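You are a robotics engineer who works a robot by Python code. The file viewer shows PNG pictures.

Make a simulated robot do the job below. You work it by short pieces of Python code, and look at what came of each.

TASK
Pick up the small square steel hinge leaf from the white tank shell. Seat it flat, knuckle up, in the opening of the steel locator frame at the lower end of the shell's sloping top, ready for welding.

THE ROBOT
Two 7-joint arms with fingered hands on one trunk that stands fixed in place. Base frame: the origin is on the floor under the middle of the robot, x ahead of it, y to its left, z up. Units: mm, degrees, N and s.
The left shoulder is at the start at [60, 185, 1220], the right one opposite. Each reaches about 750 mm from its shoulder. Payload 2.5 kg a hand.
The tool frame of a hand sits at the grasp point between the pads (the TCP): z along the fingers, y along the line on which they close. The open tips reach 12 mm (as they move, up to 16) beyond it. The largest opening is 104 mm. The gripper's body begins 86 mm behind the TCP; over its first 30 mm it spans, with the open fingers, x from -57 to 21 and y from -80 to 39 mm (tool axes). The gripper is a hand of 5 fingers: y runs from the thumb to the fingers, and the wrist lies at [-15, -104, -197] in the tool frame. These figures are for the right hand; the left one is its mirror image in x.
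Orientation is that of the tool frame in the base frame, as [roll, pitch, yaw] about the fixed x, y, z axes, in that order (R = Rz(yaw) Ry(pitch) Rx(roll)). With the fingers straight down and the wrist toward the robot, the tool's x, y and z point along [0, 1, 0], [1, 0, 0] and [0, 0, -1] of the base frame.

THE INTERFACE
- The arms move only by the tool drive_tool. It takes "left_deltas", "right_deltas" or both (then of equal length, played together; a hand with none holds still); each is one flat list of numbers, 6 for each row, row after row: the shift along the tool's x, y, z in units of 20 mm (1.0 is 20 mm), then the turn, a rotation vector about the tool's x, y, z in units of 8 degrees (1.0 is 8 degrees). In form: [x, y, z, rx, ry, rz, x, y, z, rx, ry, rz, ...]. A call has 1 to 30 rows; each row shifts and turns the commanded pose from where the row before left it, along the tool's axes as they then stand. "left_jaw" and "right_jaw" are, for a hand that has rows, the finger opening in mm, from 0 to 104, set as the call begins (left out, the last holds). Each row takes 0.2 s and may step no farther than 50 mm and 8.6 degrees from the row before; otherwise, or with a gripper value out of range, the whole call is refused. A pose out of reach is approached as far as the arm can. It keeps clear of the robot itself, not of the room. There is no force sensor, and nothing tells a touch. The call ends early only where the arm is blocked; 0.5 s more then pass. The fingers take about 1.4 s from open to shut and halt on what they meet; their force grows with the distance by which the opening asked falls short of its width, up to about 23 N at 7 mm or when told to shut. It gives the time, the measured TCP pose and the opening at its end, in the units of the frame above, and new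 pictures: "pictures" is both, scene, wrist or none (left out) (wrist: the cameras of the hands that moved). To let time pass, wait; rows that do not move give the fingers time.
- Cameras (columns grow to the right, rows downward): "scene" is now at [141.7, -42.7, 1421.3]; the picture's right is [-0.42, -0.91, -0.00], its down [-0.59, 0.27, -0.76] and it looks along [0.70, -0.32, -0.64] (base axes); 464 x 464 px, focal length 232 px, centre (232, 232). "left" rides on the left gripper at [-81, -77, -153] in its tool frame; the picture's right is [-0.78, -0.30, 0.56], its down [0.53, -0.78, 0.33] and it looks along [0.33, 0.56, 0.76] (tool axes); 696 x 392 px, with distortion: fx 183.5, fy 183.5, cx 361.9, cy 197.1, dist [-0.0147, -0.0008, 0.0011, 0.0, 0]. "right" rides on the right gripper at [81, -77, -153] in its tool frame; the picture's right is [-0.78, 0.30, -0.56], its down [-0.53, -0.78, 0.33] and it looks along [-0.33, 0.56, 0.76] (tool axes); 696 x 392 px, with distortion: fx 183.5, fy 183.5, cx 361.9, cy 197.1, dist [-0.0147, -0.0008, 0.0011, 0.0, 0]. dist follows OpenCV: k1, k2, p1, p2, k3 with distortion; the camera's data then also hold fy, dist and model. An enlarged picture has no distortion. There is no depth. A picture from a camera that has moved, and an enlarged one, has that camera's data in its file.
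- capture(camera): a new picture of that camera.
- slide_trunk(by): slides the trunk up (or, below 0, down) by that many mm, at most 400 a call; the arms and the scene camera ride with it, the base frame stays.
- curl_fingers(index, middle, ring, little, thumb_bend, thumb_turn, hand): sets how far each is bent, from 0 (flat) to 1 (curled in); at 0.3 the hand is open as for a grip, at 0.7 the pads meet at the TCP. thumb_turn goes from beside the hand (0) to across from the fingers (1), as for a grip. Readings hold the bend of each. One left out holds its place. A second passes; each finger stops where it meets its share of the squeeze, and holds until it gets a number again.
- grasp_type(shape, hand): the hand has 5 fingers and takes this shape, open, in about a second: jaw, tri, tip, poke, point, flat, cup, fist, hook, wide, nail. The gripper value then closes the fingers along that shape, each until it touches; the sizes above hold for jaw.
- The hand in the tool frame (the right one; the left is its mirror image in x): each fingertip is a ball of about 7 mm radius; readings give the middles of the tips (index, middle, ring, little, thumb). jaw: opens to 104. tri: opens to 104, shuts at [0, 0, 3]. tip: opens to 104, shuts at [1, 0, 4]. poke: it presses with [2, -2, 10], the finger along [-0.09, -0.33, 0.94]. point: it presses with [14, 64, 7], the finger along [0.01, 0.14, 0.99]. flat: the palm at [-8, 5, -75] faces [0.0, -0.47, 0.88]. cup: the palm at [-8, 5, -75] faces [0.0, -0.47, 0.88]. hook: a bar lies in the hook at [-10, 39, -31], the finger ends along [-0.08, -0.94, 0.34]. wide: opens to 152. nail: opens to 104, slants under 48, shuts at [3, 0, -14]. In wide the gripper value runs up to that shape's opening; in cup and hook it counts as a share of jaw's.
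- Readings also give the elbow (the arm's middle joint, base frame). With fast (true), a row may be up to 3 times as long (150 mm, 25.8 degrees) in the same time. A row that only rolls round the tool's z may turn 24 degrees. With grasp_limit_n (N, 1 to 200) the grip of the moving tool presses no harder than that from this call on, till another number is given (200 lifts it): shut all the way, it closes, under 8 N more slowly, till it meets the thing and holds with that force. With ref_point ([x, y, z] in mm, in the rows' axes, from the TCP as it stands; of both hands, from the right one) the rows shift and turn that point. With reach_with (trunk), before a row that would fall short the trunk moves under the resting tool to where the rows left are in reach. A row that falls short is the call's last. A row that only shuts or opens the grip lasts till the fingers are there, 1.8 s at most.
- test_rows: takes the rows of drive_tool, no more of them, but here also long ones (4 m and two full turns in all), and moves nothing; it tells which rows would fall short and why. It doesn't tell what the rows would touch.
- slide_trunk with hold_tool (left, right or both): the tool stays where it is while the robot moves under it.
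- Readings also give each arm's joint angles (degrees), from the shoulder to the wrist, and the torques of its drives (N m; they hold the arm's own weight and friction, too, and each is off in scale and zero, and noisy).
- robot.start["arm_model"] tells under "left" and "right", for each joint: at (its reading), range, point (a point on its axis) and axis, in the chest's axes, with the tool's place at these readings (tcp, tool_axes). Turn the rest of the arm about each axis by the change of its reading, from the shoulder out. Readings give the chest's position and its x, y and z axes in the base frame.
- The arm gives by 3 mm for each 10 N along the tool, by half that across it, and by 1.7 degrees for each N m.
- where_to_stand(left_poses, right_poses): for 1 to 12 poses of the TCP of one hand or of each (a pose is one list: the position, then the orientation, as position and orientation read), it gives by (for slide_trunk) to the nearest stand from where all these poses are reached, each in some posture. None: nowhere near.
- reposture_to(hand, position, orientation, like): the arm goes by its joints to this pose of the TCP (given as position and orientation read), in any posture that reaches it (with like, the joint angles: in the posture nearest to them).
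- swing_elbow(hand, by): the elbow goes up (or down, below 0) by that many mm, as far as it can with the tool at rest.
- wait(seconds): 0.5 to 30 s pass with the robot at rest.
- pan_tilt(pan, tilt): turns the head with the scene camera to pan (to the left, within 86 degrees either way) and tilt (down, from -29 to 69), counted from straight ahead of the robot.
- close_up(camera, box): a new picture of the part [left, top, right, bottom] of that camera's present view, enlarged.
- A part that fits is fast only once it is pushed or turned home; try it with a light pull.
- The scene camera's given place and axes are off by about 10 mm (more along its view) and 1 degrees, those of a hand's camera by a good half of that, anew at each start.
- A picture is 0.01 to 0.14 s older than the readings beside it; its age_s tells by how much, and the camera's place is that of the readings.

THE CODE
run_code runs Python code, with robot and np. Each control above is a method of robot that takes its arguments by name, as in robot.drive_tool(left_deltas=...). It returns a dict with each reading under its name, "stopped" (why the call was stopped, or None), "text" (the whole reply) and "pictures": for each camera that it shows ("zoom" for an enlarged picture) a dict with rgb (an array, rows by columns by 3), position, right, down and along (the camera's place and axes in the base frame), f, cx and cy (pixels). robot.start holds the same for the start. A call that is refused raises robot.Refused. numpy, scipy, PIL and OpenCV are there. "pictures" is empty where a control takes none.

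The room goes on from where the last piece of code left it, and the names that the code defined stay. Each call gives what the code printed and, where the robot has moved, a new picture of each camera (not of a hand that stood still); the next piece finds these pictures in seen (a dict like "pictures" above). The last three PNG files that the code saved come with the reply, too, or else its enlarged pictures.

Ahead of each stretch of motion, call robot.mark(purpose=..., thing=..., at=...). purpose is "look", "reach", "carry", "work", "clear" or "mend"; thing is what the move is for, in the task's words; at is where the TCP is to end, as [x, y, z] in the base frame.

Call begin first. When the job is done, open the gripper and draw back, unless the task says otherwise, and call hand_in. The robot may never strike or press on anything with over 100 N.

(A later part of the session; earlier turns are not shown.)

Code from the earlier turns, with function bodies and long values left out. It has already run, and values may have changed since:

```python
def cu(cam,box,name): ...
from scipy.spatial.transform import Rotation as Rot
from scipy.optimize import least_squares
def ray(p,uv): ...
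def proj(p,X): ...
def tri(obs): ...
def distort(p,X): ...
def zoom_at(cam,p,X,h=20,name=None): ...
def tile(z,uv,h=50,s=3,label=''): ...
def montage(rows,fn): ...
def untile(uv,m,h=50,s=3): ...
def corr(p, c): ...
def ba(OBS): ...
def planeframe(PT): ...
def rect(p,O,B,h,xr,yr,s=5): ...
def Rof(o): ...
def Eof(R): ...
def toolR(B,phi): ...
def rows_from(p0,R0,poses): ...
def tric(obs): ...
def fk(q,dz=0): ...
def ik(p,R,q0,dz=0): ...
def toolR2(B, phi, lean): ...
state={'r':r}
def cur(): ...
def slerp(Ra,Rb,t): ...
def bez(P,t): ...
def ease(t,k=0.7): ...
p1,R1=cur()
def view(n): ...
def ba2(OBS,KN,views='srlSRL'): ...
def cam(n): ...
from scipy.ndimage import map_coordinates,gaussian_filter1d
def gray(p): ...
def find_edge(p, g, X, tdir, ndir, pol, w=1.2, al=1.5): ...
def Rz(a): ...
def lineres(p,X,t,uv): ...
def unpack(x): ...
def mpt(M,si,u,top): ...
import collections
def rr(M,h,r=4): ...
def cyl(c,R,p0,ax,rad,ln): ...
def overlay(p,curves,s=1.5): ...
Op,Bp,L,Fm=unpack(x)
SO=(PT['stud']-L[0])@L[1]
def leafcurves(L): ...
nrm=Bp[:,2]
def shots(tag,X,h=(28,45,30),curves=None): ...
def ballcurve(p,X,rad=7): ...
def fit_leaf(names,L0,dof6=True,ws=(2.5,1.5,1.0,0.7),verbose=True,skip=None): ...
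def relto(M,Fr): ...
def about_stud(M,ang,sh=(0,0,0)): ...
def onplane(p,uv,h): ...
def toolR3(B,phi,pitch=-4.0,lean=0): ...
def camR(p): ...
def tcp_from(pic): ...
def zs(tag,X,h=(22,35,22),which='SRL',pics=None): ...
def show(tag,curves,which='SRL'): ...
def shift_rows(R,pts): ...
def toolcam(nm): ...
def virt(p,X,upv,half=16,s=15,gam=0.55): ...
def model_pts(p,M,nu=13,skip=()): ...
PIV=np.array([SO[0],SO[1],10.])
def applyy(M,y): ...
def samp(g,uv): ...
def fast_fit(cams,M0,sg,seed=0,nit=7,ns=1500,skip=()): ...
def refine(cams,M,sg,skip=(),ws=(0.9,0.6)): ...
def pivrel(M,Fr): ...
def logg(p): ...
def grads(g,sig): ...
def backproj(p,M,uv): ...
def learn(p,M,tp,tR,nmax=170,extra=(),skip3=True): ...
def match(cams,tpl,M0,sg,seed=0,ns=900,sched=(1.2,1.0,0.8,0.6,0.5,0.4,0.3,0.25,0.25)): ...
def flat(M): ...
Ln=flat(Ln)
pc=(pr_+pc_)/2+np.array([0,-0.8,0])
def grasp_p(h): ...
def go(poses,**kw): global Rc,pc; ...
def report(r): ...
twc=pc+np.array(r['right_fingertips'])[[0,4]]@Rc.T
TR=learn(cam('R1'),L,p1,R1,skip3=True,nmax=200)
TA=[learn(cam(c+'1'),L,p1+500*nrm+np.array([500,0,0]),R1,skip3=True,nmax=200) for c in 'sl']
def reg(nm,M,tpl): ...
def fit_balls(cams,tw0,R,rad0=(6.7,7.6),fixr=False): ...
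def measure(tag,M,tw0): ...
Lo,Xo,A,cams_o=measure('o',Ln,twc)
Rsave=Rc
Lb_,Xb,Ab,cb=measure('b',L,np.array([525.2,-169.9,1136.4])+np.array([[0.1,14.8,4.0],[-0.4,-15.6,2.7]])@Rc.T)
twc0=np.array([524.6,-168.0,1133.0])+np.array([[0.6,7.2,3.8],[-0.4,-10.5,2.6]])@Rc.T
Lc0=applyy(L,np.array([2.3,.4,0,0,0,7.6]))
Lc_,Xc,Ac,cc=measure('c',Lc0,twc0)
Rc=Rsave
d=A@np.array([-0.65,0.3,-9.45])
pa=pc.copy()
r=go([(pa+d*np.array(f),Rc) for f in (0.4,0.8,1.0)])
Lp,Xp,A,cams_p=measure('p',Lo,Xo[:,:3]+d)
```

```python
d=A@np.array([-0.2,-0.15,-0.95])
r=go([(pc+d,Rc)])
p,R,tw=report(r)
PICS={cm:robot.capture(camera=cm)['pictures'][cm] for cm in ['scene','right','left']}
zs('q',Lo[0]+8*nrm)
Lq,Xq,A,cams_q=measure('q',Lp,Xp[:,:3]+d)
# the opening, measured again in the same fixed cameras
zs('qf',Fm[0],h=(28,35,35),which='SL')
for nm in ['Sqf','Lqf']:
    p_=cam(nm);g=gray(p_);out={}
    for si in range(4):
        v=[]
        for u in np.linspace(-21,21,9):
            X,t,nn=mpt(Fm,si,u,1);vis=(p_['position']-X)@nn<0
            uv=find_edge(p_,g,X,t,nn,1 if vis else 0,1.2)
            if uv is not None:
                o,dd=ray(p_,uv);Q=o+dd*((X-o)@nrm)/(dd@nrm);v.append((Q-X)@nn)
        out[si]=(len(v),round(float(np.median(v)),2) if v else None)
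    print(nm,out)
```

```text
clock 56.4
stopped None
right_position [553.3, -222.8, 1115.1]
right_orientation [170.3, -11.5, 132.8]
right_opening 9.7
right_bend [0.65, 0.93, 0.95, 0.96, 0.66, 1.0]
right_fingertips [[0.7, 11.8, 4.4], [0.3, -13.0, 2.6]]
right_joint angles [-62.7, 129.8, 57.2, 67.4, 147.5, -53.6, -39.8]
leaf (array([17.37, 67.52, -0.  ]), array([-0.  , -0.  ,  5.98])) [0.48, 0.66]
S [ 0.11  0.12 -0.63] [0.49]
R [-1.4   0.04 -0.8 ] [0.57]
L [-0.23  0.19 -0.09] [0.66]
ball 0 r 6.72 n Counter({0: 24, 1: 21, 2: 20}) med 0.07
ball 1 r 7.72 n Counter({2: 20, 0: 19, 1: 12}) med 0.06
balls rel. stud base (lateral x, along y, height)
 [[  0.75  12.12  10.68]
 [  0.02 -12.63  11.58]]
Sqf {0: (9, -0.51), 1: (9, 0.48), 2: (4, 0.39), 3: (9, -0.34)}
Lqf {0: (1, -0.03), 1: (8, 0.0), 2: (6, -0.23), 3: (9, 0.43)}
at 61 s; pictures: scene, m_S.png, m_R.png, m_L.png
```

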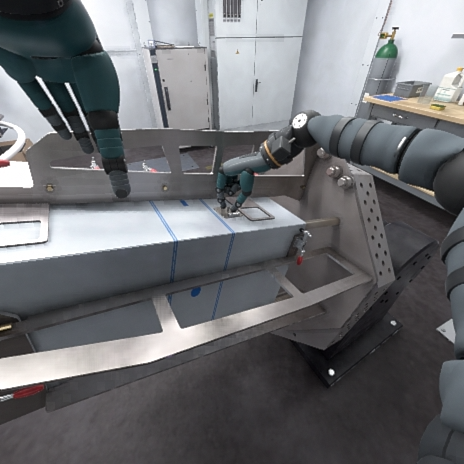

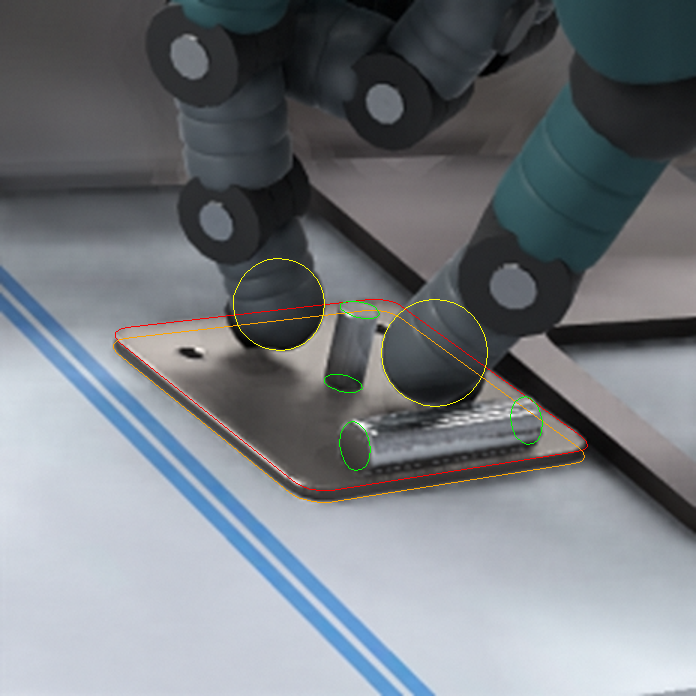

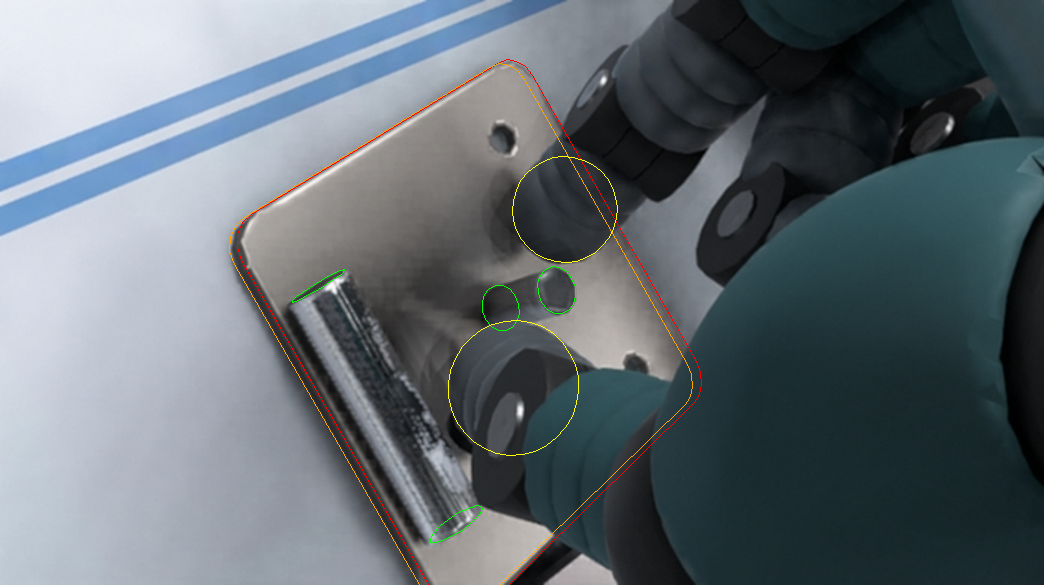

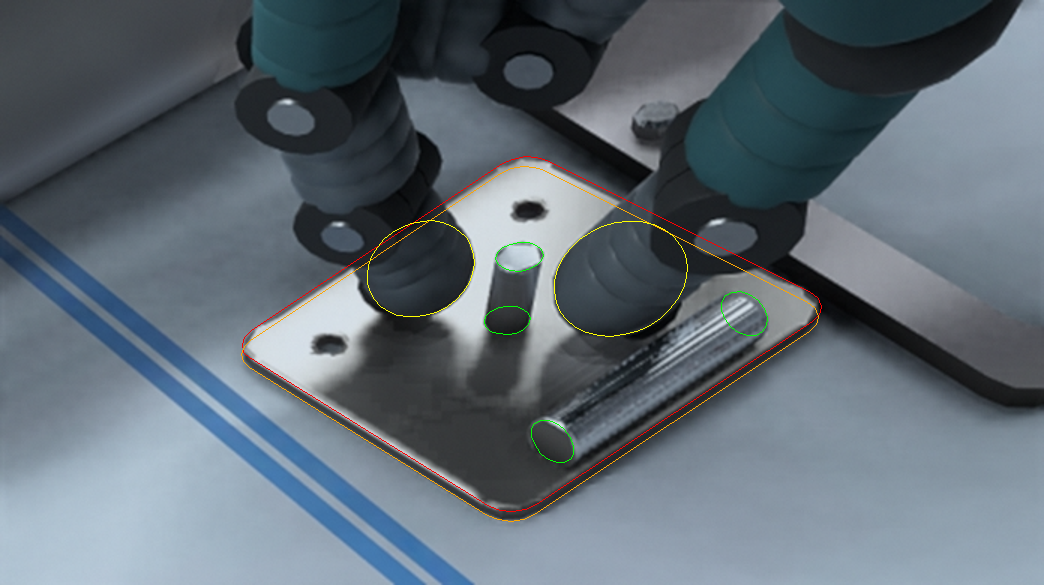

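```python
def reg(nm,M,tpl):
    p=cam(nm);P,T=tpl;g=logg(p);c=M[0]+M[1]@PIV;ppm=p['f']/np.linalg.norm(c-p['position'])
    v=(c-p['position']);v/=np.linalg.norm(v);u1=np.cross(v,nrm);u1/=np.linalg.norm(u1);u2=np.cross(v,u1)
    t2=proj(p,M[0]+(P+T)@M[1].T)-proj(p,M[0]+P@M[1].T);t2/=np.linalg.norm(t2,axis=1)[:,None];n2=np.stack([t2[:,1],-t2[:,0]],1)
    best=np.zeros(2)
    for w,rg,st in [(0.45,2.4,0.15),(0.25,0.4,0.04)]:
        gx,gy=grads(g,w*ppm);mg=np.hypot(gx,gy)+np.float32(0.35/ppm)
        a=np.arange(-rg,rg+1e-6,st);D=np.stack(np.meshgrid(a,a),-1).reshape(-1,2)+best
        uv=proj(p,(M[0]+P@M[1].T)[None]+(D[:,:1]*u1+D[:,1:]*u2)[:,None])
        sc=(np.clip(samp(gx/mg,uv)*n2[:,0]+samp(gy/mg,uv)*n2[:,1],0,1)**2).mean(1);best=D[sc.argmax()]
    d=best[0]*u1+best[1]*u2;q=dict(p);q['position']=p['position']-d
    return q,d@Bp,round(float(sc.max()),2)
d=A@np.array([-0.6,-0.1,1.0])
r=go([(pc+d,Rc)])
p,R,tw=report(r)
PICS={cm:robot.capture(camera=cm)['pictures'][cm] for cm in ['scene','right','left']}
zs('r',Lo[0]+8*nrm)
_=measure('o',Lo,Xo[:,:3]);_=measure('p',Lp,Xp[:,:3]);_=measure('q',Lq,Xq[:,:3])
Lr,Xr,A,cams_r=measure('r',Lq,Xq[:,:3]+d*0.6)
```

```text
clock 65.2
stopped None
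right_position [554.0, -222.9, 1114.8]
right_orientation [170.4, -11.5, 132.8]
right_opening 10.6
right_bend [0.65, 0.93, 0.95, 0.96, 0.65, 1.0]
right_fingertips [[0.7, 11.8, 4.4], [0.3, -13.0, 2.6]]
right_joint angles [-62.8, 130.0, 57.3, 67.1, 147.6, -53.8, -39.9]
leaf (array([17.21, 67.9 ,  0.  ]), array([0.  , 0.  , 6.14])) [0.5, 0.68]
S [-0.04  0.2  -0.34] 0.23
R [ 0.03  0.45 -0.04] 0.28
L [-0.09  0.09 -0.14] 0.33
ball 0 r 6.69 n Counter({1: 33, 2: 22, 0: 20}) med 0.09
ball 1 r 7.51 n Counter({2: 24, 1: 16, 0: 14}) med 0.06
balls rel. stud base (lateral x, along y, height)
 [[  0.41  11.41  19.56]
 [ -0.01 -12.65  19.88]]
leaf (array([17.61, 67.74,  0.  ]), array([-0.  ,  0.  ,  6.16])) [0.51, 0.67]
S [-0.12  0.21 -0.51] 0.23
R [ 0.14  0.85 -0.02] 0.26
L [-0.19  0.14 -0.25] 0.33
ball 0 r 6.71 n Counter({0: 24, 1: 24, 2: 22}) med 0.06
ball 1 r 7.69 n Counter({2: 23, 0: 20, 1: 13}) med 0.06
balls rel. stud base (lateral x, along y, height)
 [[  0.04  11.91  11.27]
 [ -0.51 -12.24  11.37]]
leaf (array([17.37, 67.51,  0.  ]), array([-0.  ,  0.  ,  5.99])) [0.48, 0.66]
S [-0.06  0.27 -0.48] 0.22
R [-1.33  0.06 -1.04] 0.27
L [-0.14  0.15 -0.22] 0.32
ball 0 r 6.72 n Counter({0: 24, 1: 23, 2: 20}) med 0.06
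ball 1 r 7.71 n Counter({2: 22, 0: 20, 1: 12}) med 0.06
balls rel. stud base (lateral x, along y, height)
 [[  0.67  12.12  10.61]
 [ -0.06 -12.61  11.51]]
leaf (array([17.72, 66.98, -0.  ]), array([-0.  ,  0.  ,  5.73])) [0.49, 0.67]
S [-0.1   0.16 -0.41] 0.22
R [-0.16  0.07 -0.13] 0.26
L [-0.13  0.08 -0.16] 0.33
ball 0 r 7.29 n Counter({2: 23, 1: 21, 0: 16}) med 0.1
ball 1 r 7.72 n Counter({0: 19, 2: 18, 1: 11}) med 0.09
balls rel. stud base (lateral x, along y, height)
 [[  1.3   12.7   11.6 ]
 [ -0.03 -12.08  11.37]]
at 67 s; pictures: scene, m_S.png, m_R.png, m_L.png
```

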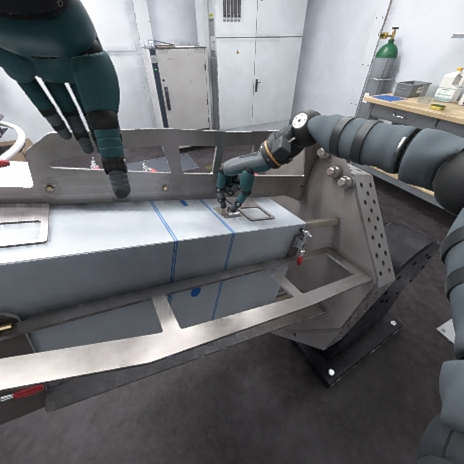

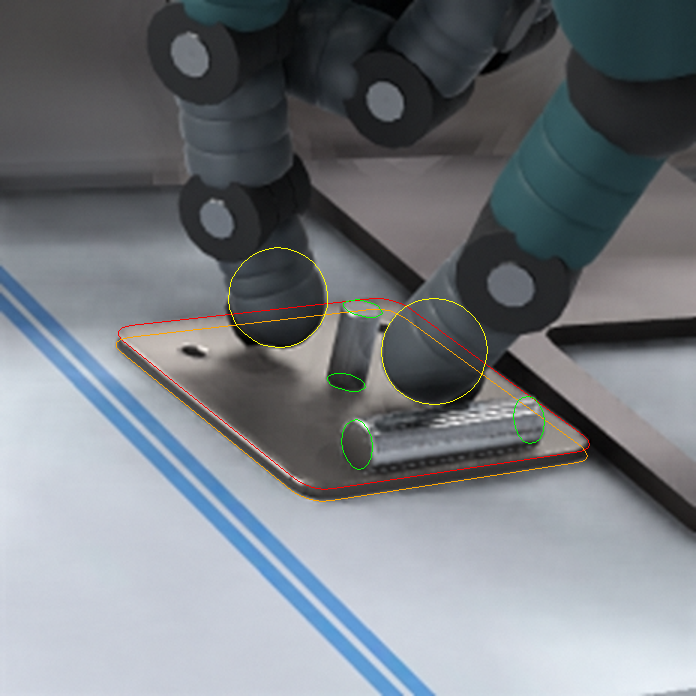

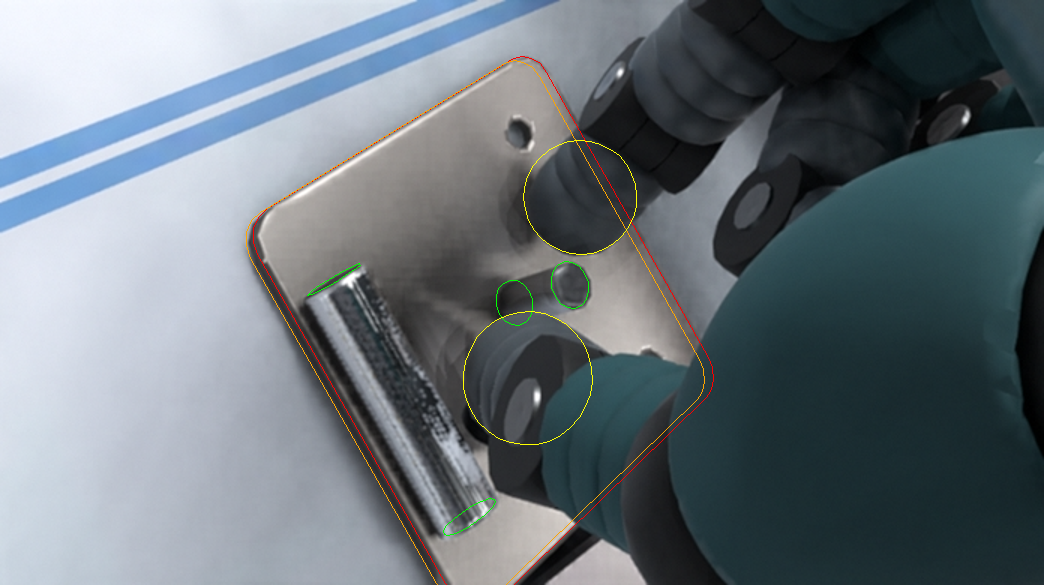

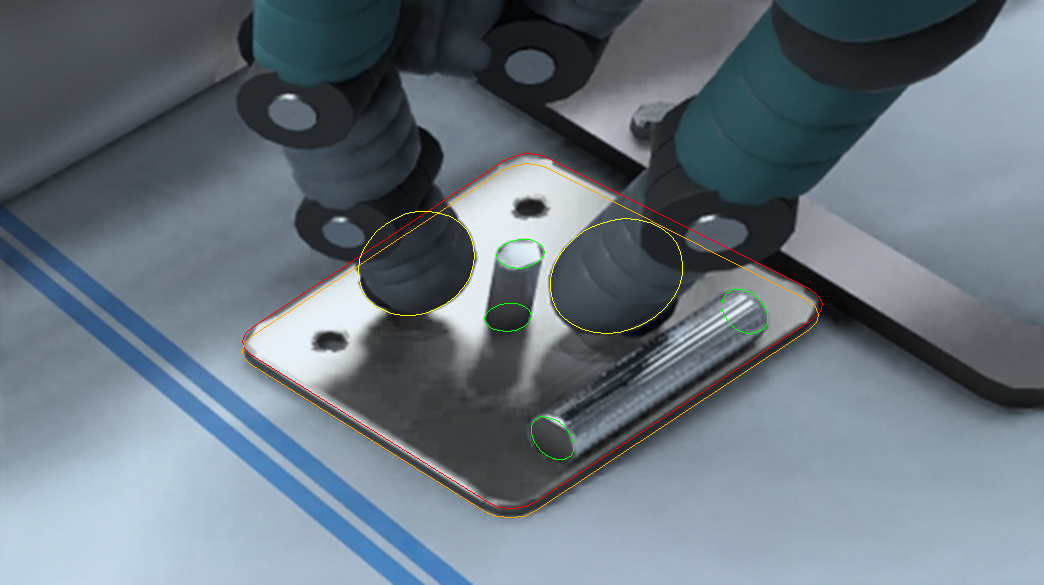

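```python
pa=pc.copy()
r=go([(pa+A@np.array([0,0,1.35]),Rc),(pa+A@np.array([-0.3,-0.2,1.35]),Rc)])
p,R,tw=report(r)
PICS={cm:robot.capture(camera=cm)['pictures'][cm] for cm in ['scene','right','left']}
zs('t',Lo[0]+8*nrm)
_fb=fit_balls
def fit_balls(cams,tw0,R): return _fb(cams,tw0,R,rad0=(6.7,7.7),fixr=True)
_=measure('r',Lr,Xq[:,:3]+d*0.6)
Lt,Xt,A,cams_t=measure('t',Lr,_[1][:,:3]+A@np.array([-0.5,-0.2,0.5]))
```

```text
clock 71.8
stopped None
right_position [554.8, -223.0, 1115.1]
right_orientation [170.4, -11.5, 132.8]
right_opening 9.1
right_bend [0.65, 0.93, 0.95, 0.96, 0.66, 1.0]
right_fingertips [[0.7, 11.8, 4.4], [0.7, -12.5, 3.1]]
right_joint angles [-62.7, 129.8, 57.3, 67.1, 147.6, -54.0, -40.0]
leaf (array([17.73, 66.96, -0.  ]), array([0.  , 0.  , 5.72])) [0.49, 0.67]
S [-0.08  0.19 -0.41] 0.22
R [-0.16  0.11 -0.13] 0.26
L [-0.12  0.13 -0.19] 0.33
ball 0 r 6.7 n Counter({1: 22, 2: 19, 0: 17}) med 0.13
ball 1 r 7.7 n Counter({0: 19, 2: 18, 1: 11}) med 0.09
balls rel. stud base (lateral x, along y, height)
 [[  0.95  12.18  11.07]
 [ -0.03 -12.08  11.36]]
leaf (array([17.71, 66.29,  0.  ]), array([0. , 0. , 5.2])) [0.48, 0.66]
S [-0.07  0.24 -0.45] 0.22
R [0.26 0.27 0.16] 0.27
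L [-0.15  0.1  -0.19] 0.32
ball 0 r 6.7 n Counter({1: 25, 0: 24, 2: 13}) med 0.08
ball 1 r 7.7 n Counter({2: 24, 0: 13, 1: 12}) med 0.12
balls rel. stud base (lateral x, along y, height)
 [[  0.93  12.03  10.83]
 [  0.24 -12.94  11.38]]
at 73 s; pictures: scene, right, m_S.png, m_R.png, m_L.png
```

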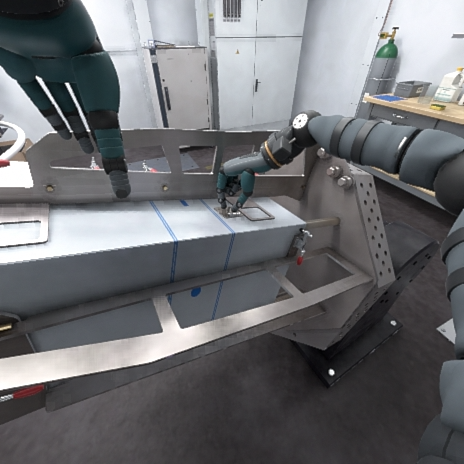

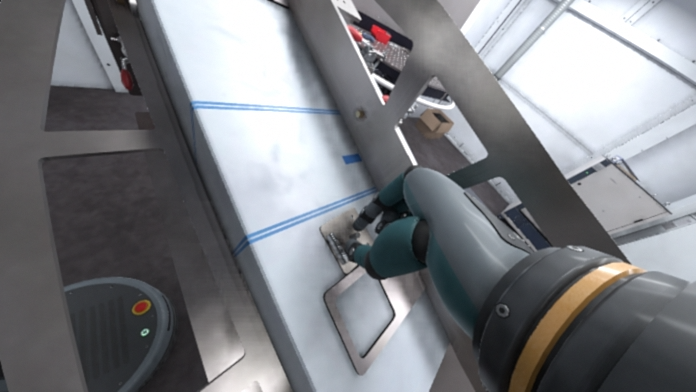

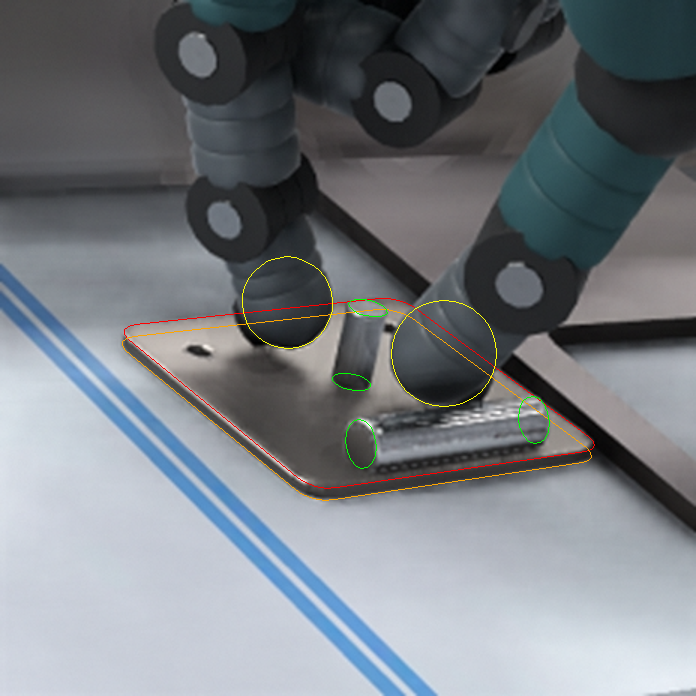

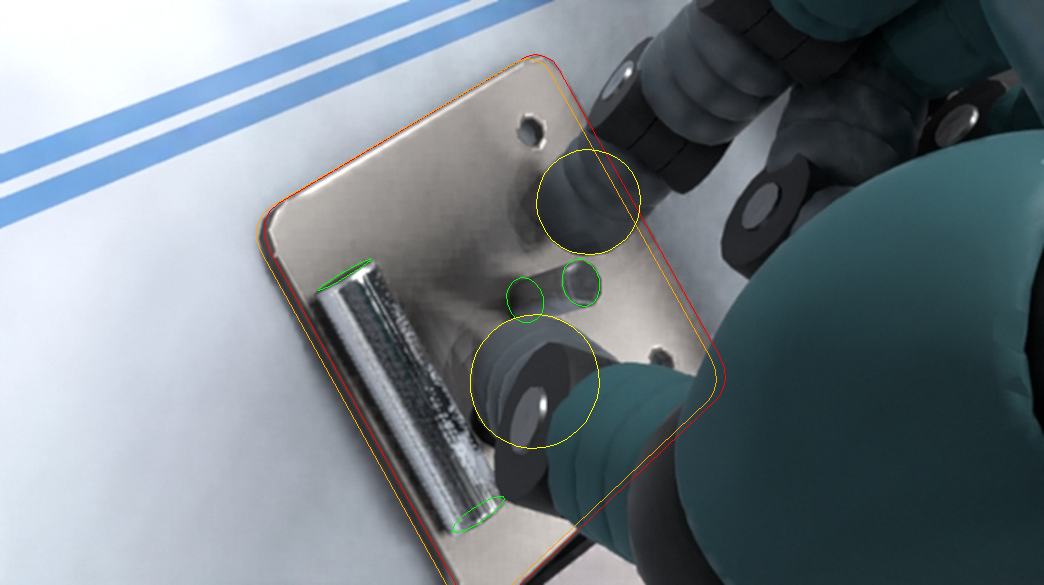

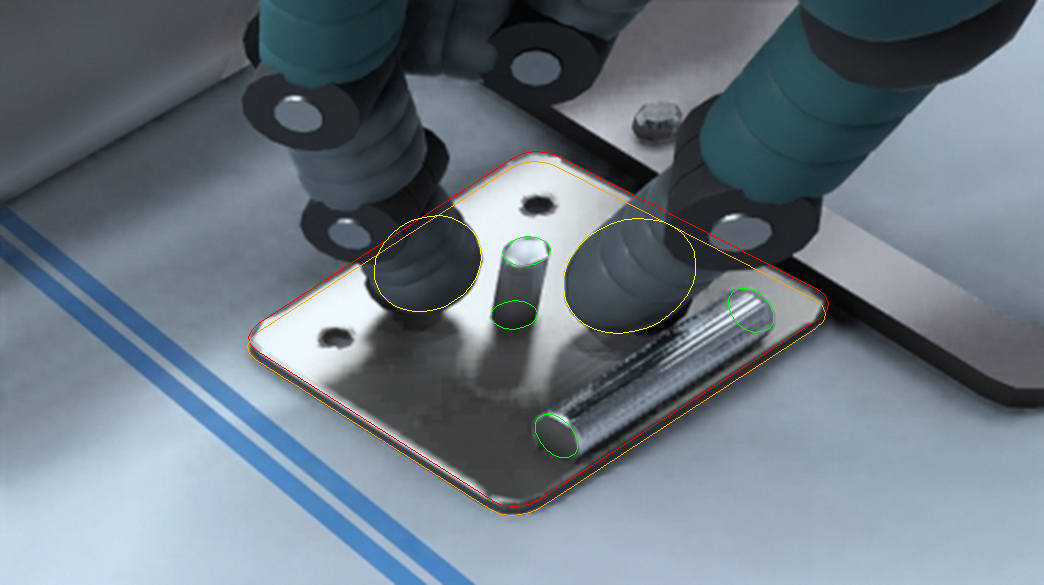

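```python
pa=pc.copy()
r=go([(pa+A@np.array([0,0,1.3]),Rc),(pa+A@np.array([0,0,1.3]),Rc),(pa+A@np.array([-0.85,-0.1,1.2]),Rc)])
p,R,tw=report(r)
PICS={cm:robot.capture(camera=cm)['pictures'][cm] for cm in ['scene','right','left']}
zs('u',Lo[0]+8*nrm)
Lu,Xu,A,cams_u=measure('u',Lt,Xt[:,:3]+A@np.array([-0.7,0,0.8]))
```

```text
clock 78.3
stopped None
right_position [554.8, -225.3, 1115.8]
right_orientation [170.4, -11.6, 132.8]
right_opening 10.1
right_bend [0.65, 0.93, 0.95, 0.96, 0.66, 1.0]
right_fingertips [[0.7, 11.8, 4.4], [0.0, -13.9, 2.4]]
right_joint angles [-62.8, 129.8, 57.4, 66.7, 147.7, -54.2, -40.3]
leaf (array([17.43, 65.96, -0.  ]), array([-0.  ,  0.  ,  3.92])) [0.5, 0.66]
S [-0.12  0.11 -0.38] 0.23
R [0.21 0.5  0.09] 0.27
L [-0.13  0.08 -0.16] 0.33
ball 0 r 6.7 n Counter({1: 30, 0: 24, 2: 24}) med 0.06
ball 1 r 7.7 n Counter({2: 24, 1: 21, 0: 19}) med 0.06
balls rel. stud base (lateral x, along y, height)
 [[ -0.4   11.86  11.72]
 [ -0.71 -13.6   11.94]]
at 78 s; pictures: scene, m_S.png, m_R.png, m_L.png
```

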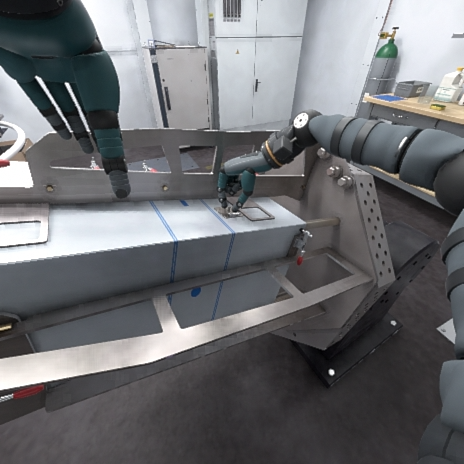

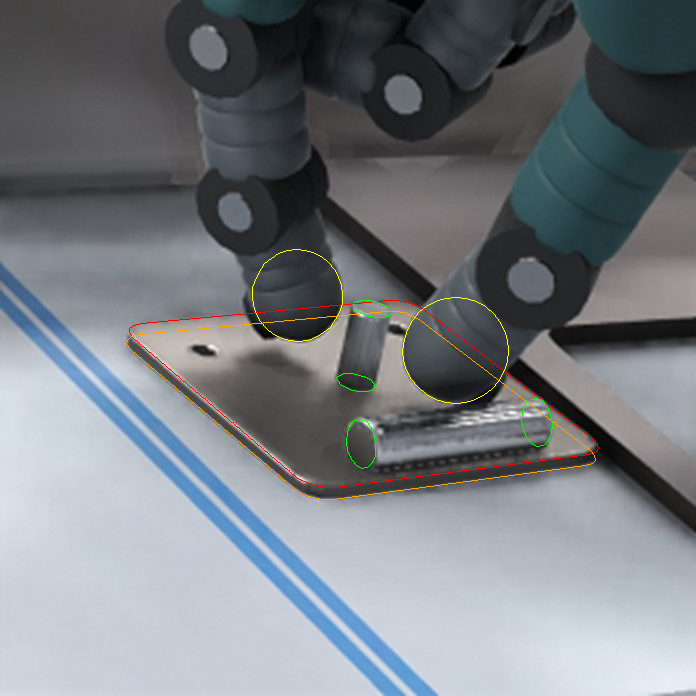

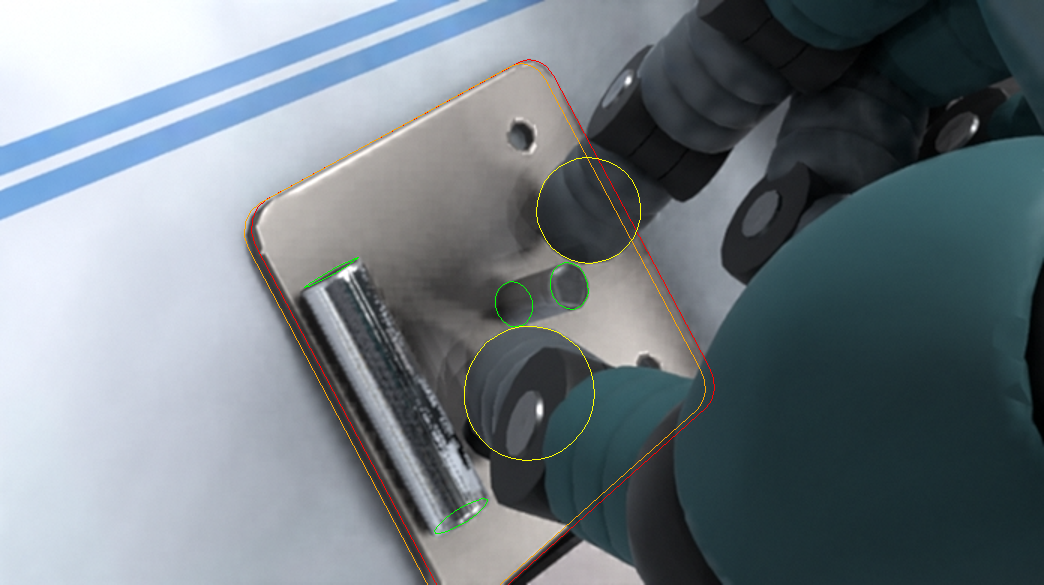

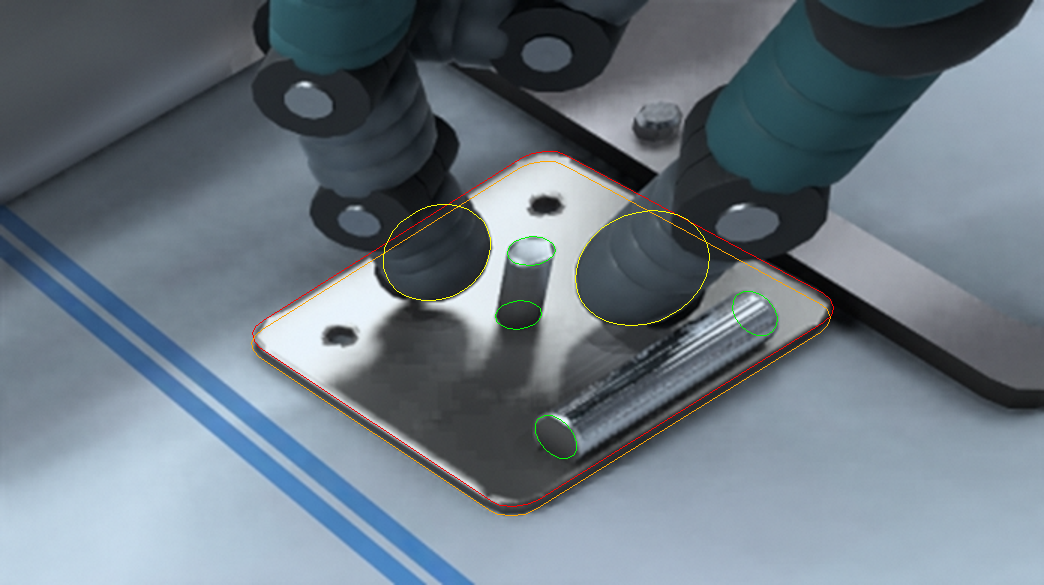

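```python
TU=[learn(cam('Lu'),Lu,pc,Rc,nmax=150)]
SG3=[1.2,1.2,.02,.02,.02,3]
Mchk,fr=match([cam('Lu')],TU,Lu,SG3,ns=400,sched=(1,.7,.5,.4,.3,.25,.25));print('self',pivrel(Mchk,Lu),fr)
def carry_poses(M,extra=(0,0)):
    sh,rot=pivrel(M,Fm)
    piv=M[0]+M[1]@PIV
    D=Fm[1]@np.array([-sh[0],-sh[1]+0.35,0])-extra[1]*A[:,0]
    ang=-(rot[2]+extra[0]);out=[]
    for f,h in [(-0.006,6.5),(0,12),(0.15,13.5),(0.5,13.5),(0.85,13),(1,11.5),(1,7.5),(1,3),(1,-1.0)]:
        Q=Rot.from_rotvec(nrm*ang*np.clip(f,0,1),degrees=True).as_matrix()
        out.append((piv+Q@(pc-piv)+f*D+h*nrm,Q@Rc))
    return out
ps=carry_poses(Lu)
t=robot.test_rows(right_deltas=rows_from(pc,Rc,ps));print(t['text'].split('\n')[0],ps[-1][0])
assert 'every row is in reach' in t['text']
robot.mark(purpose="carry",thing="steel hinge leaf",at=[float(v) for v in ps[-1][0]])
r1=robot.drive_tool(right_deltas=[0]*6,right_jaw=2.5,grasp_limit_n=3.5)
zs('v',Lo[0]+8*nrm,which='L')
Lv,fr=match([cam('Lv')],TU,Lu,SG3,ns=400,sched=(1,.7,.5,.4,.3,.25,.25))
sh,rot=pivrel(Lv,Lu);shA=(Lu[1]@sh)@A
ok=abs(rot[2])<4.5 and abs(shA[0])<1.1 and abs(shA[1])<2.5 and 1.0<r1['right_opening']<6 and fr[0]>0.45
if ok:
    r2=go(carry_poses(Lv,extra=(0.5*rot[2],0.5*shA[0])))
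r=robot.drive_tool(right_deltas=[0]*6,right_jaw=11);state['r']=r
print('ok',ok,'after pinch',shA,rot,fr);report(r1)
if ok: report(r2)
report(r);print(pc)
PICS={cm:robot.capture(camera=cm)['pictures'][cm] for cm in ['scene','right','left']}
zs('w',(Fm[0] if ok else Lu[0])+5*nrm,h=(24,42,28))
show('w',lambda p:[(rr(Fm,Fm[3]),'red')])
```

```text
self (array([-0.,  0., -0.]), array([ 0., -0., -0.])) [0.87]
every row is in reach [ 544.3  -289.61 1098.73]
ok True after pinch [-0.16 -0.18  0.  ] [ 0.    0.   -0.49] [0.82]
clock 79.4
stopped None
right_position [554.9, -225.2, 1116.0]
right_orientation [170.4, -11.5, 132.8]
right_opening 5.2
right_bend [0.69, 0.96, 0.98, 0.99, 0.67, 1.0]
right_fingertips [[0.6, 7.8, 4.5], [0.9, -9.4, 2.1]]
right_joint angles [-62.8, 129.8, 57.4, 66.7, 147.7, -54.2, -40.3]
clock 82.0
stopped None
right_position [543.4, -288.9, 1098.2]
right_orientation [171.3, -11.9, 129.4]
right_opening 4.6
right_bend [0.69, 0.98, 0.99, 1.0, 0.68, 1.0]
right_fingertips [[2.0, 8.1, 3.6], [1.1, -9.6, 2.4]]
right_joint angles [-64.5, 123.8, 57.2, 62.5, 147.5, -58.6, -45.5]
clock 83.4
stopped None
right_position [543.2, -288.4, 1097.8]
right_orientation [171.2, -11.8, 129.5]
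right_opening 11.6
right_bend [0.65, 0.94, 0.96, 0.98, 0.65, 1.0]
right_fingertips [[1.2, 11.5, 3.7], [-0.2, -13.0, 3.0]]
right_joint angles [-64.5, 123.8, 57.2, 62.6, 147.5, -58.7, -45.5]
[ 544.29 -289.32 1098.81]
at 83 s; pictures: scene, right, m_S.png, m_R.png, m_L.png
```

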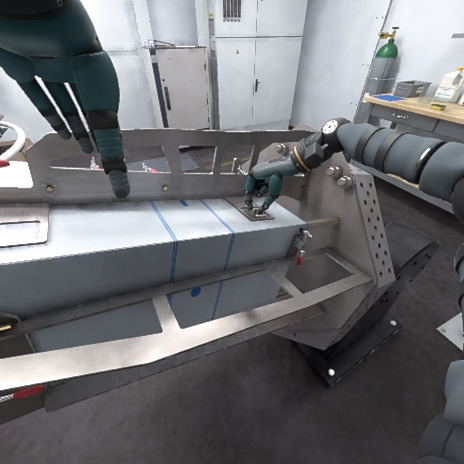

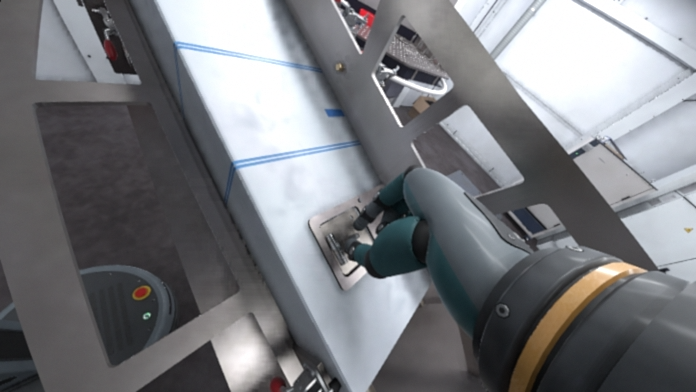

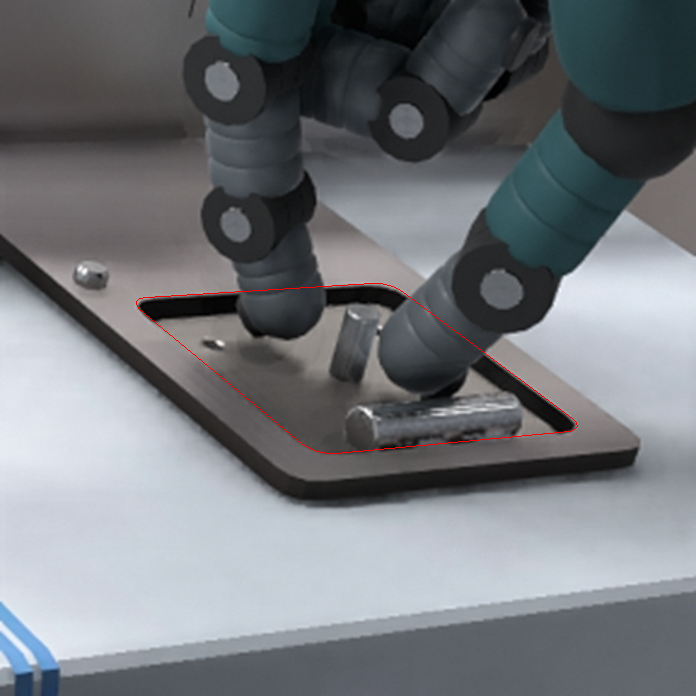

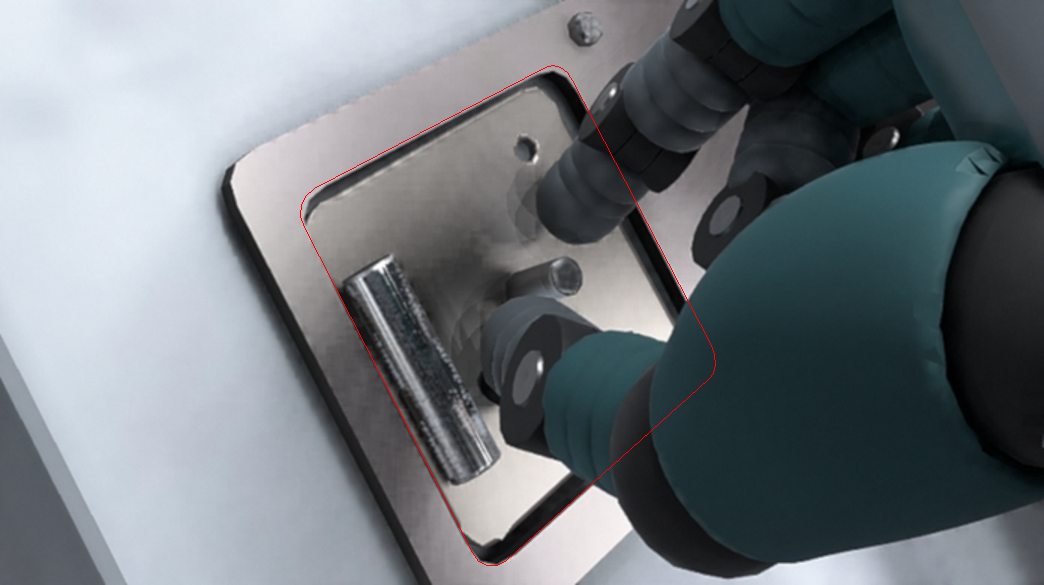

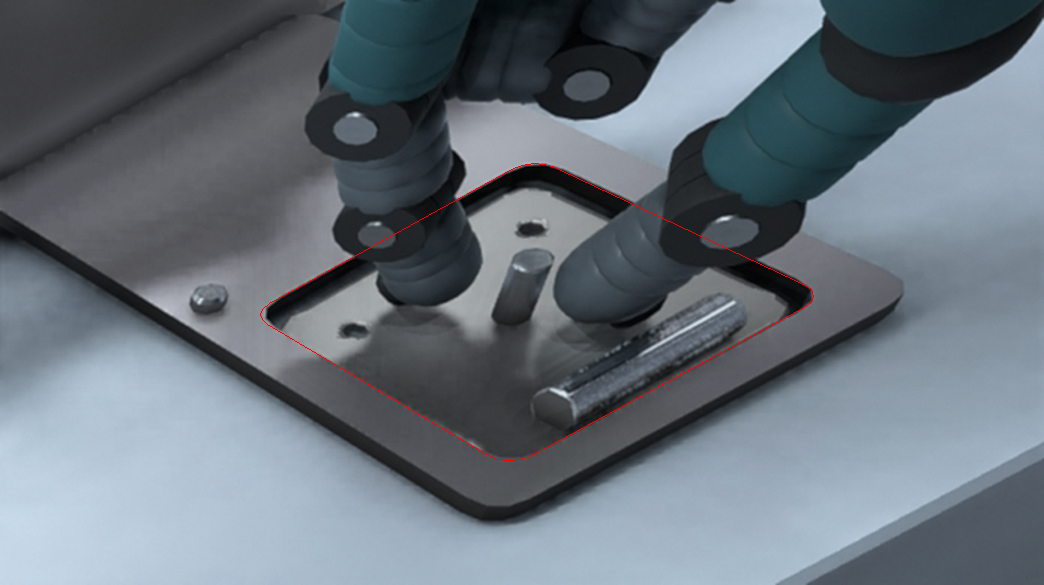

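```python
M0=(Fm[0],Fm[1],L[2],L[3])
TW=[learn(cam(c+'u'),Lu,pc+1000*nrm+np.array([900,0,0]),Rc,nmax=400) for c in 'SL']
for seed in (0,1):
    Lw,fr=match([cam('Sw'),cam('Lw')],TA,M0,[1.5,1.5,1.5,2.5,2.5,2.5],seed=seed);print(relto(Lw,Fm),fr)
for k,o in {'h1':[('Sw',(213,343)),('Lw',(353,330))],'stud':[('Sw',(363,312)),('Lw',(535,260))]}.items():
    Am=np.zeros((3,3));b=np.zeros(3)
    for n_,uv in o:
        oo,dd=ray(cam(n_),np.array(uv)/1.5);M_=np.eye(3)-np.outer(dd,dd);Am+=M_;b+=M_@oo
    print(k,(np.linalg.solve(Am,b)-Fm[0])@Fm[1])
Lwf=flat(Lw)
show('w',lambda p:leafcurves(Lwf))
```

```text
(array([ 1.54, -3.36, -3.35]), array([ 0.5 , -1.44,  1.75])) [0.21, 0.35]
(array([ 1.6 , -3.45, -3.42]), array([ 0.43, -1.54,  1.79])) [0.2, 0.35]
h1 [14.89 18.77  2.16]
stud [ 0.93  0.36 13.92]
at 83 s; pictures: m_S.png, m_R.png, m_L.png
```

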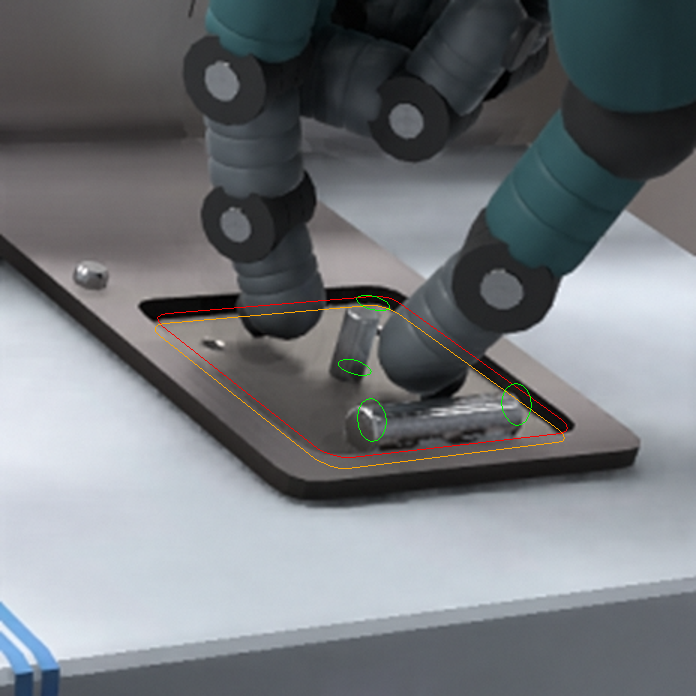

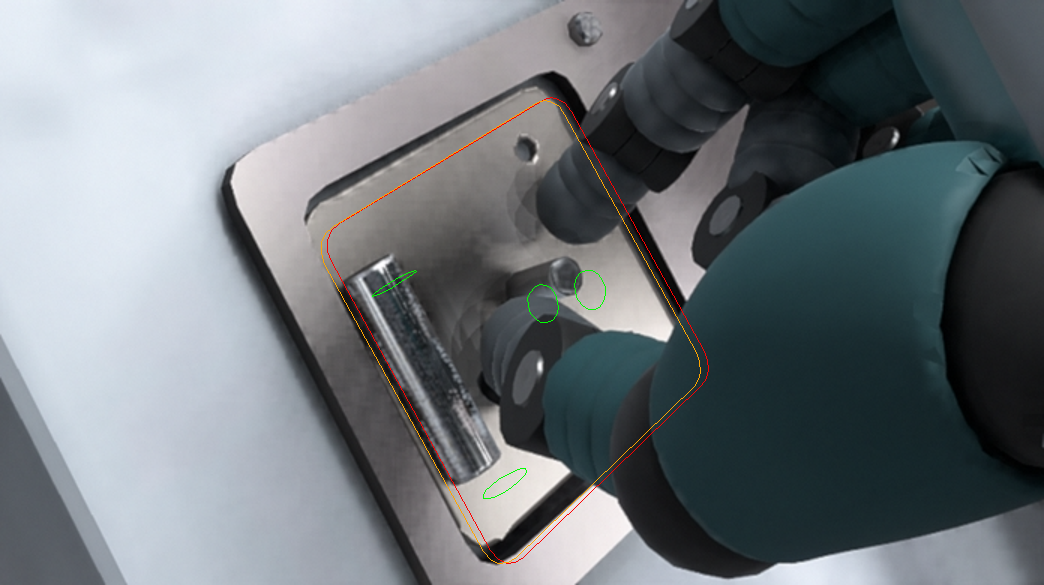

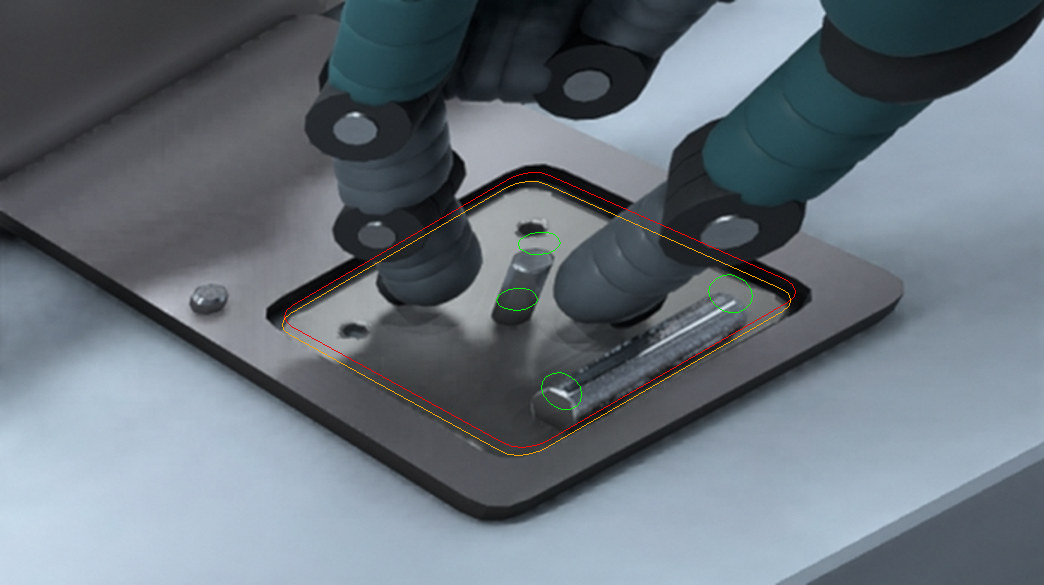

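```python
pa=pc.copy()
end=pa+Bp@np.array([-95,10,135])
robot.mark(purpose="clear",thing="steel hinge leaf",at=[float(v) for v in end])
p1_=[(pa+h*nrm,Rc) for h in (4,13,26)]
b0=pa+26*nrm;N=7
p2_=[(bez([b0,b0+70*nrm,end],ease(i/N,0.5)),Rc) for i in range(1,N+1)]
t=robot.test_rows(right_deltas=rows_from(pc,Rc,p1_+p2_));print(t['text'].split('\n')[0])
assert 'every row is in reach' in t['text']
r=go(p1_)
r=go(p2_,right_jaw=104,grasp_limit_n=200)
report(r)
PICS={cm:robot.capture(camera=cm)['pictures'][cm] for cm in ['scene','right','left']}
zs('x',Fm[0]+5*nrm,h=(22,30,26))
Lx=(Fm[0]+Fm[1]@np.array([-1.05,0.4,0]),Fm[1]@Rz(0.8),L[2],L[3])
show('x',lambda p:leafcurves(Lx)[2:])
```

```text
every row is in reach
clock 86.5
stopped None
right_position [457.6, -326.7, 1234.3]
right_orientation [171.1, -11.9, 129.5]
right_opening 99.1
right_bend [0.3, 0.93, 0.95, 0.96, 0.33, 0.97]
right_fingertips [[-0.8, 59.8, 2.1], [0.6, -59.4, 1.7]]
right_joint angles [-37.7, 114.4, 56.0, 68.4, 138.6, -79.6, -32.0]
at 86 s; pictures: scene, right, m_S.png, m_R.png, m_L.png
```

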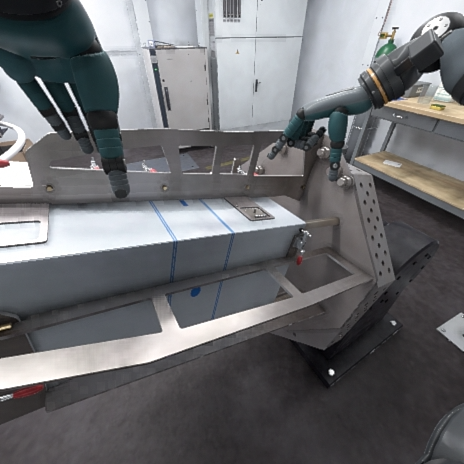

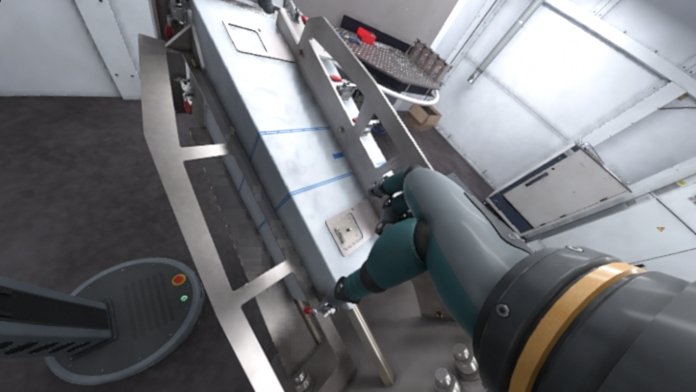

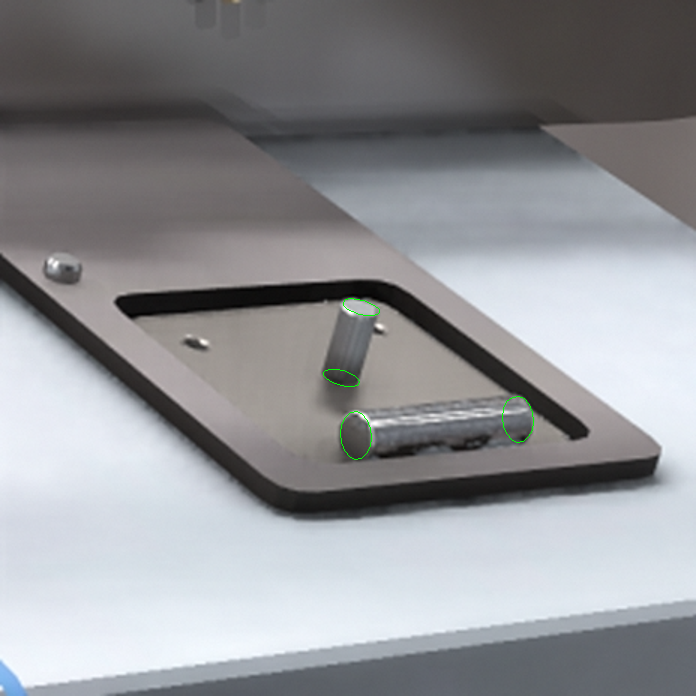

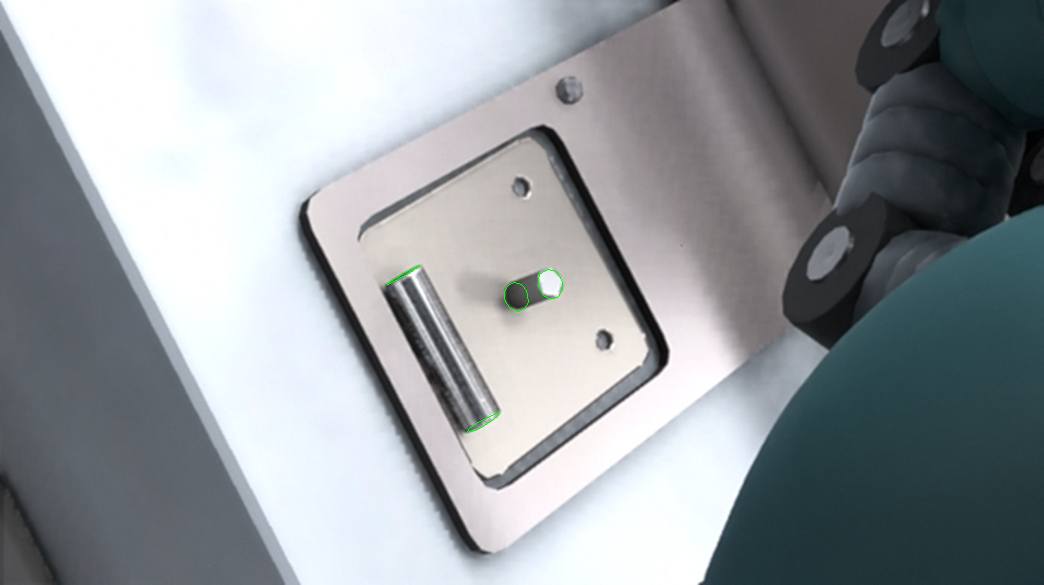

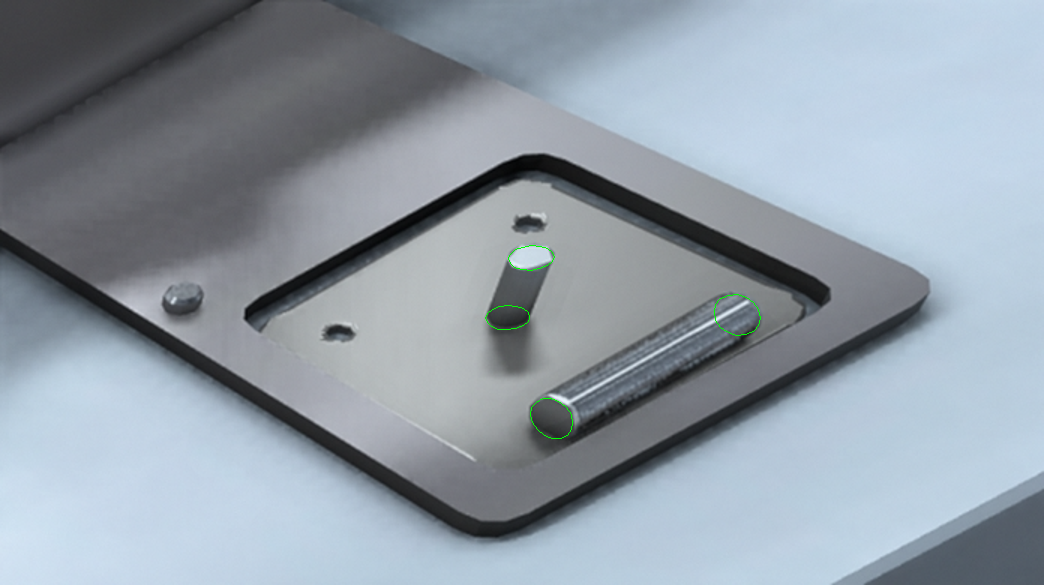

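Request:
hand_in()

```text
Handed in.
```

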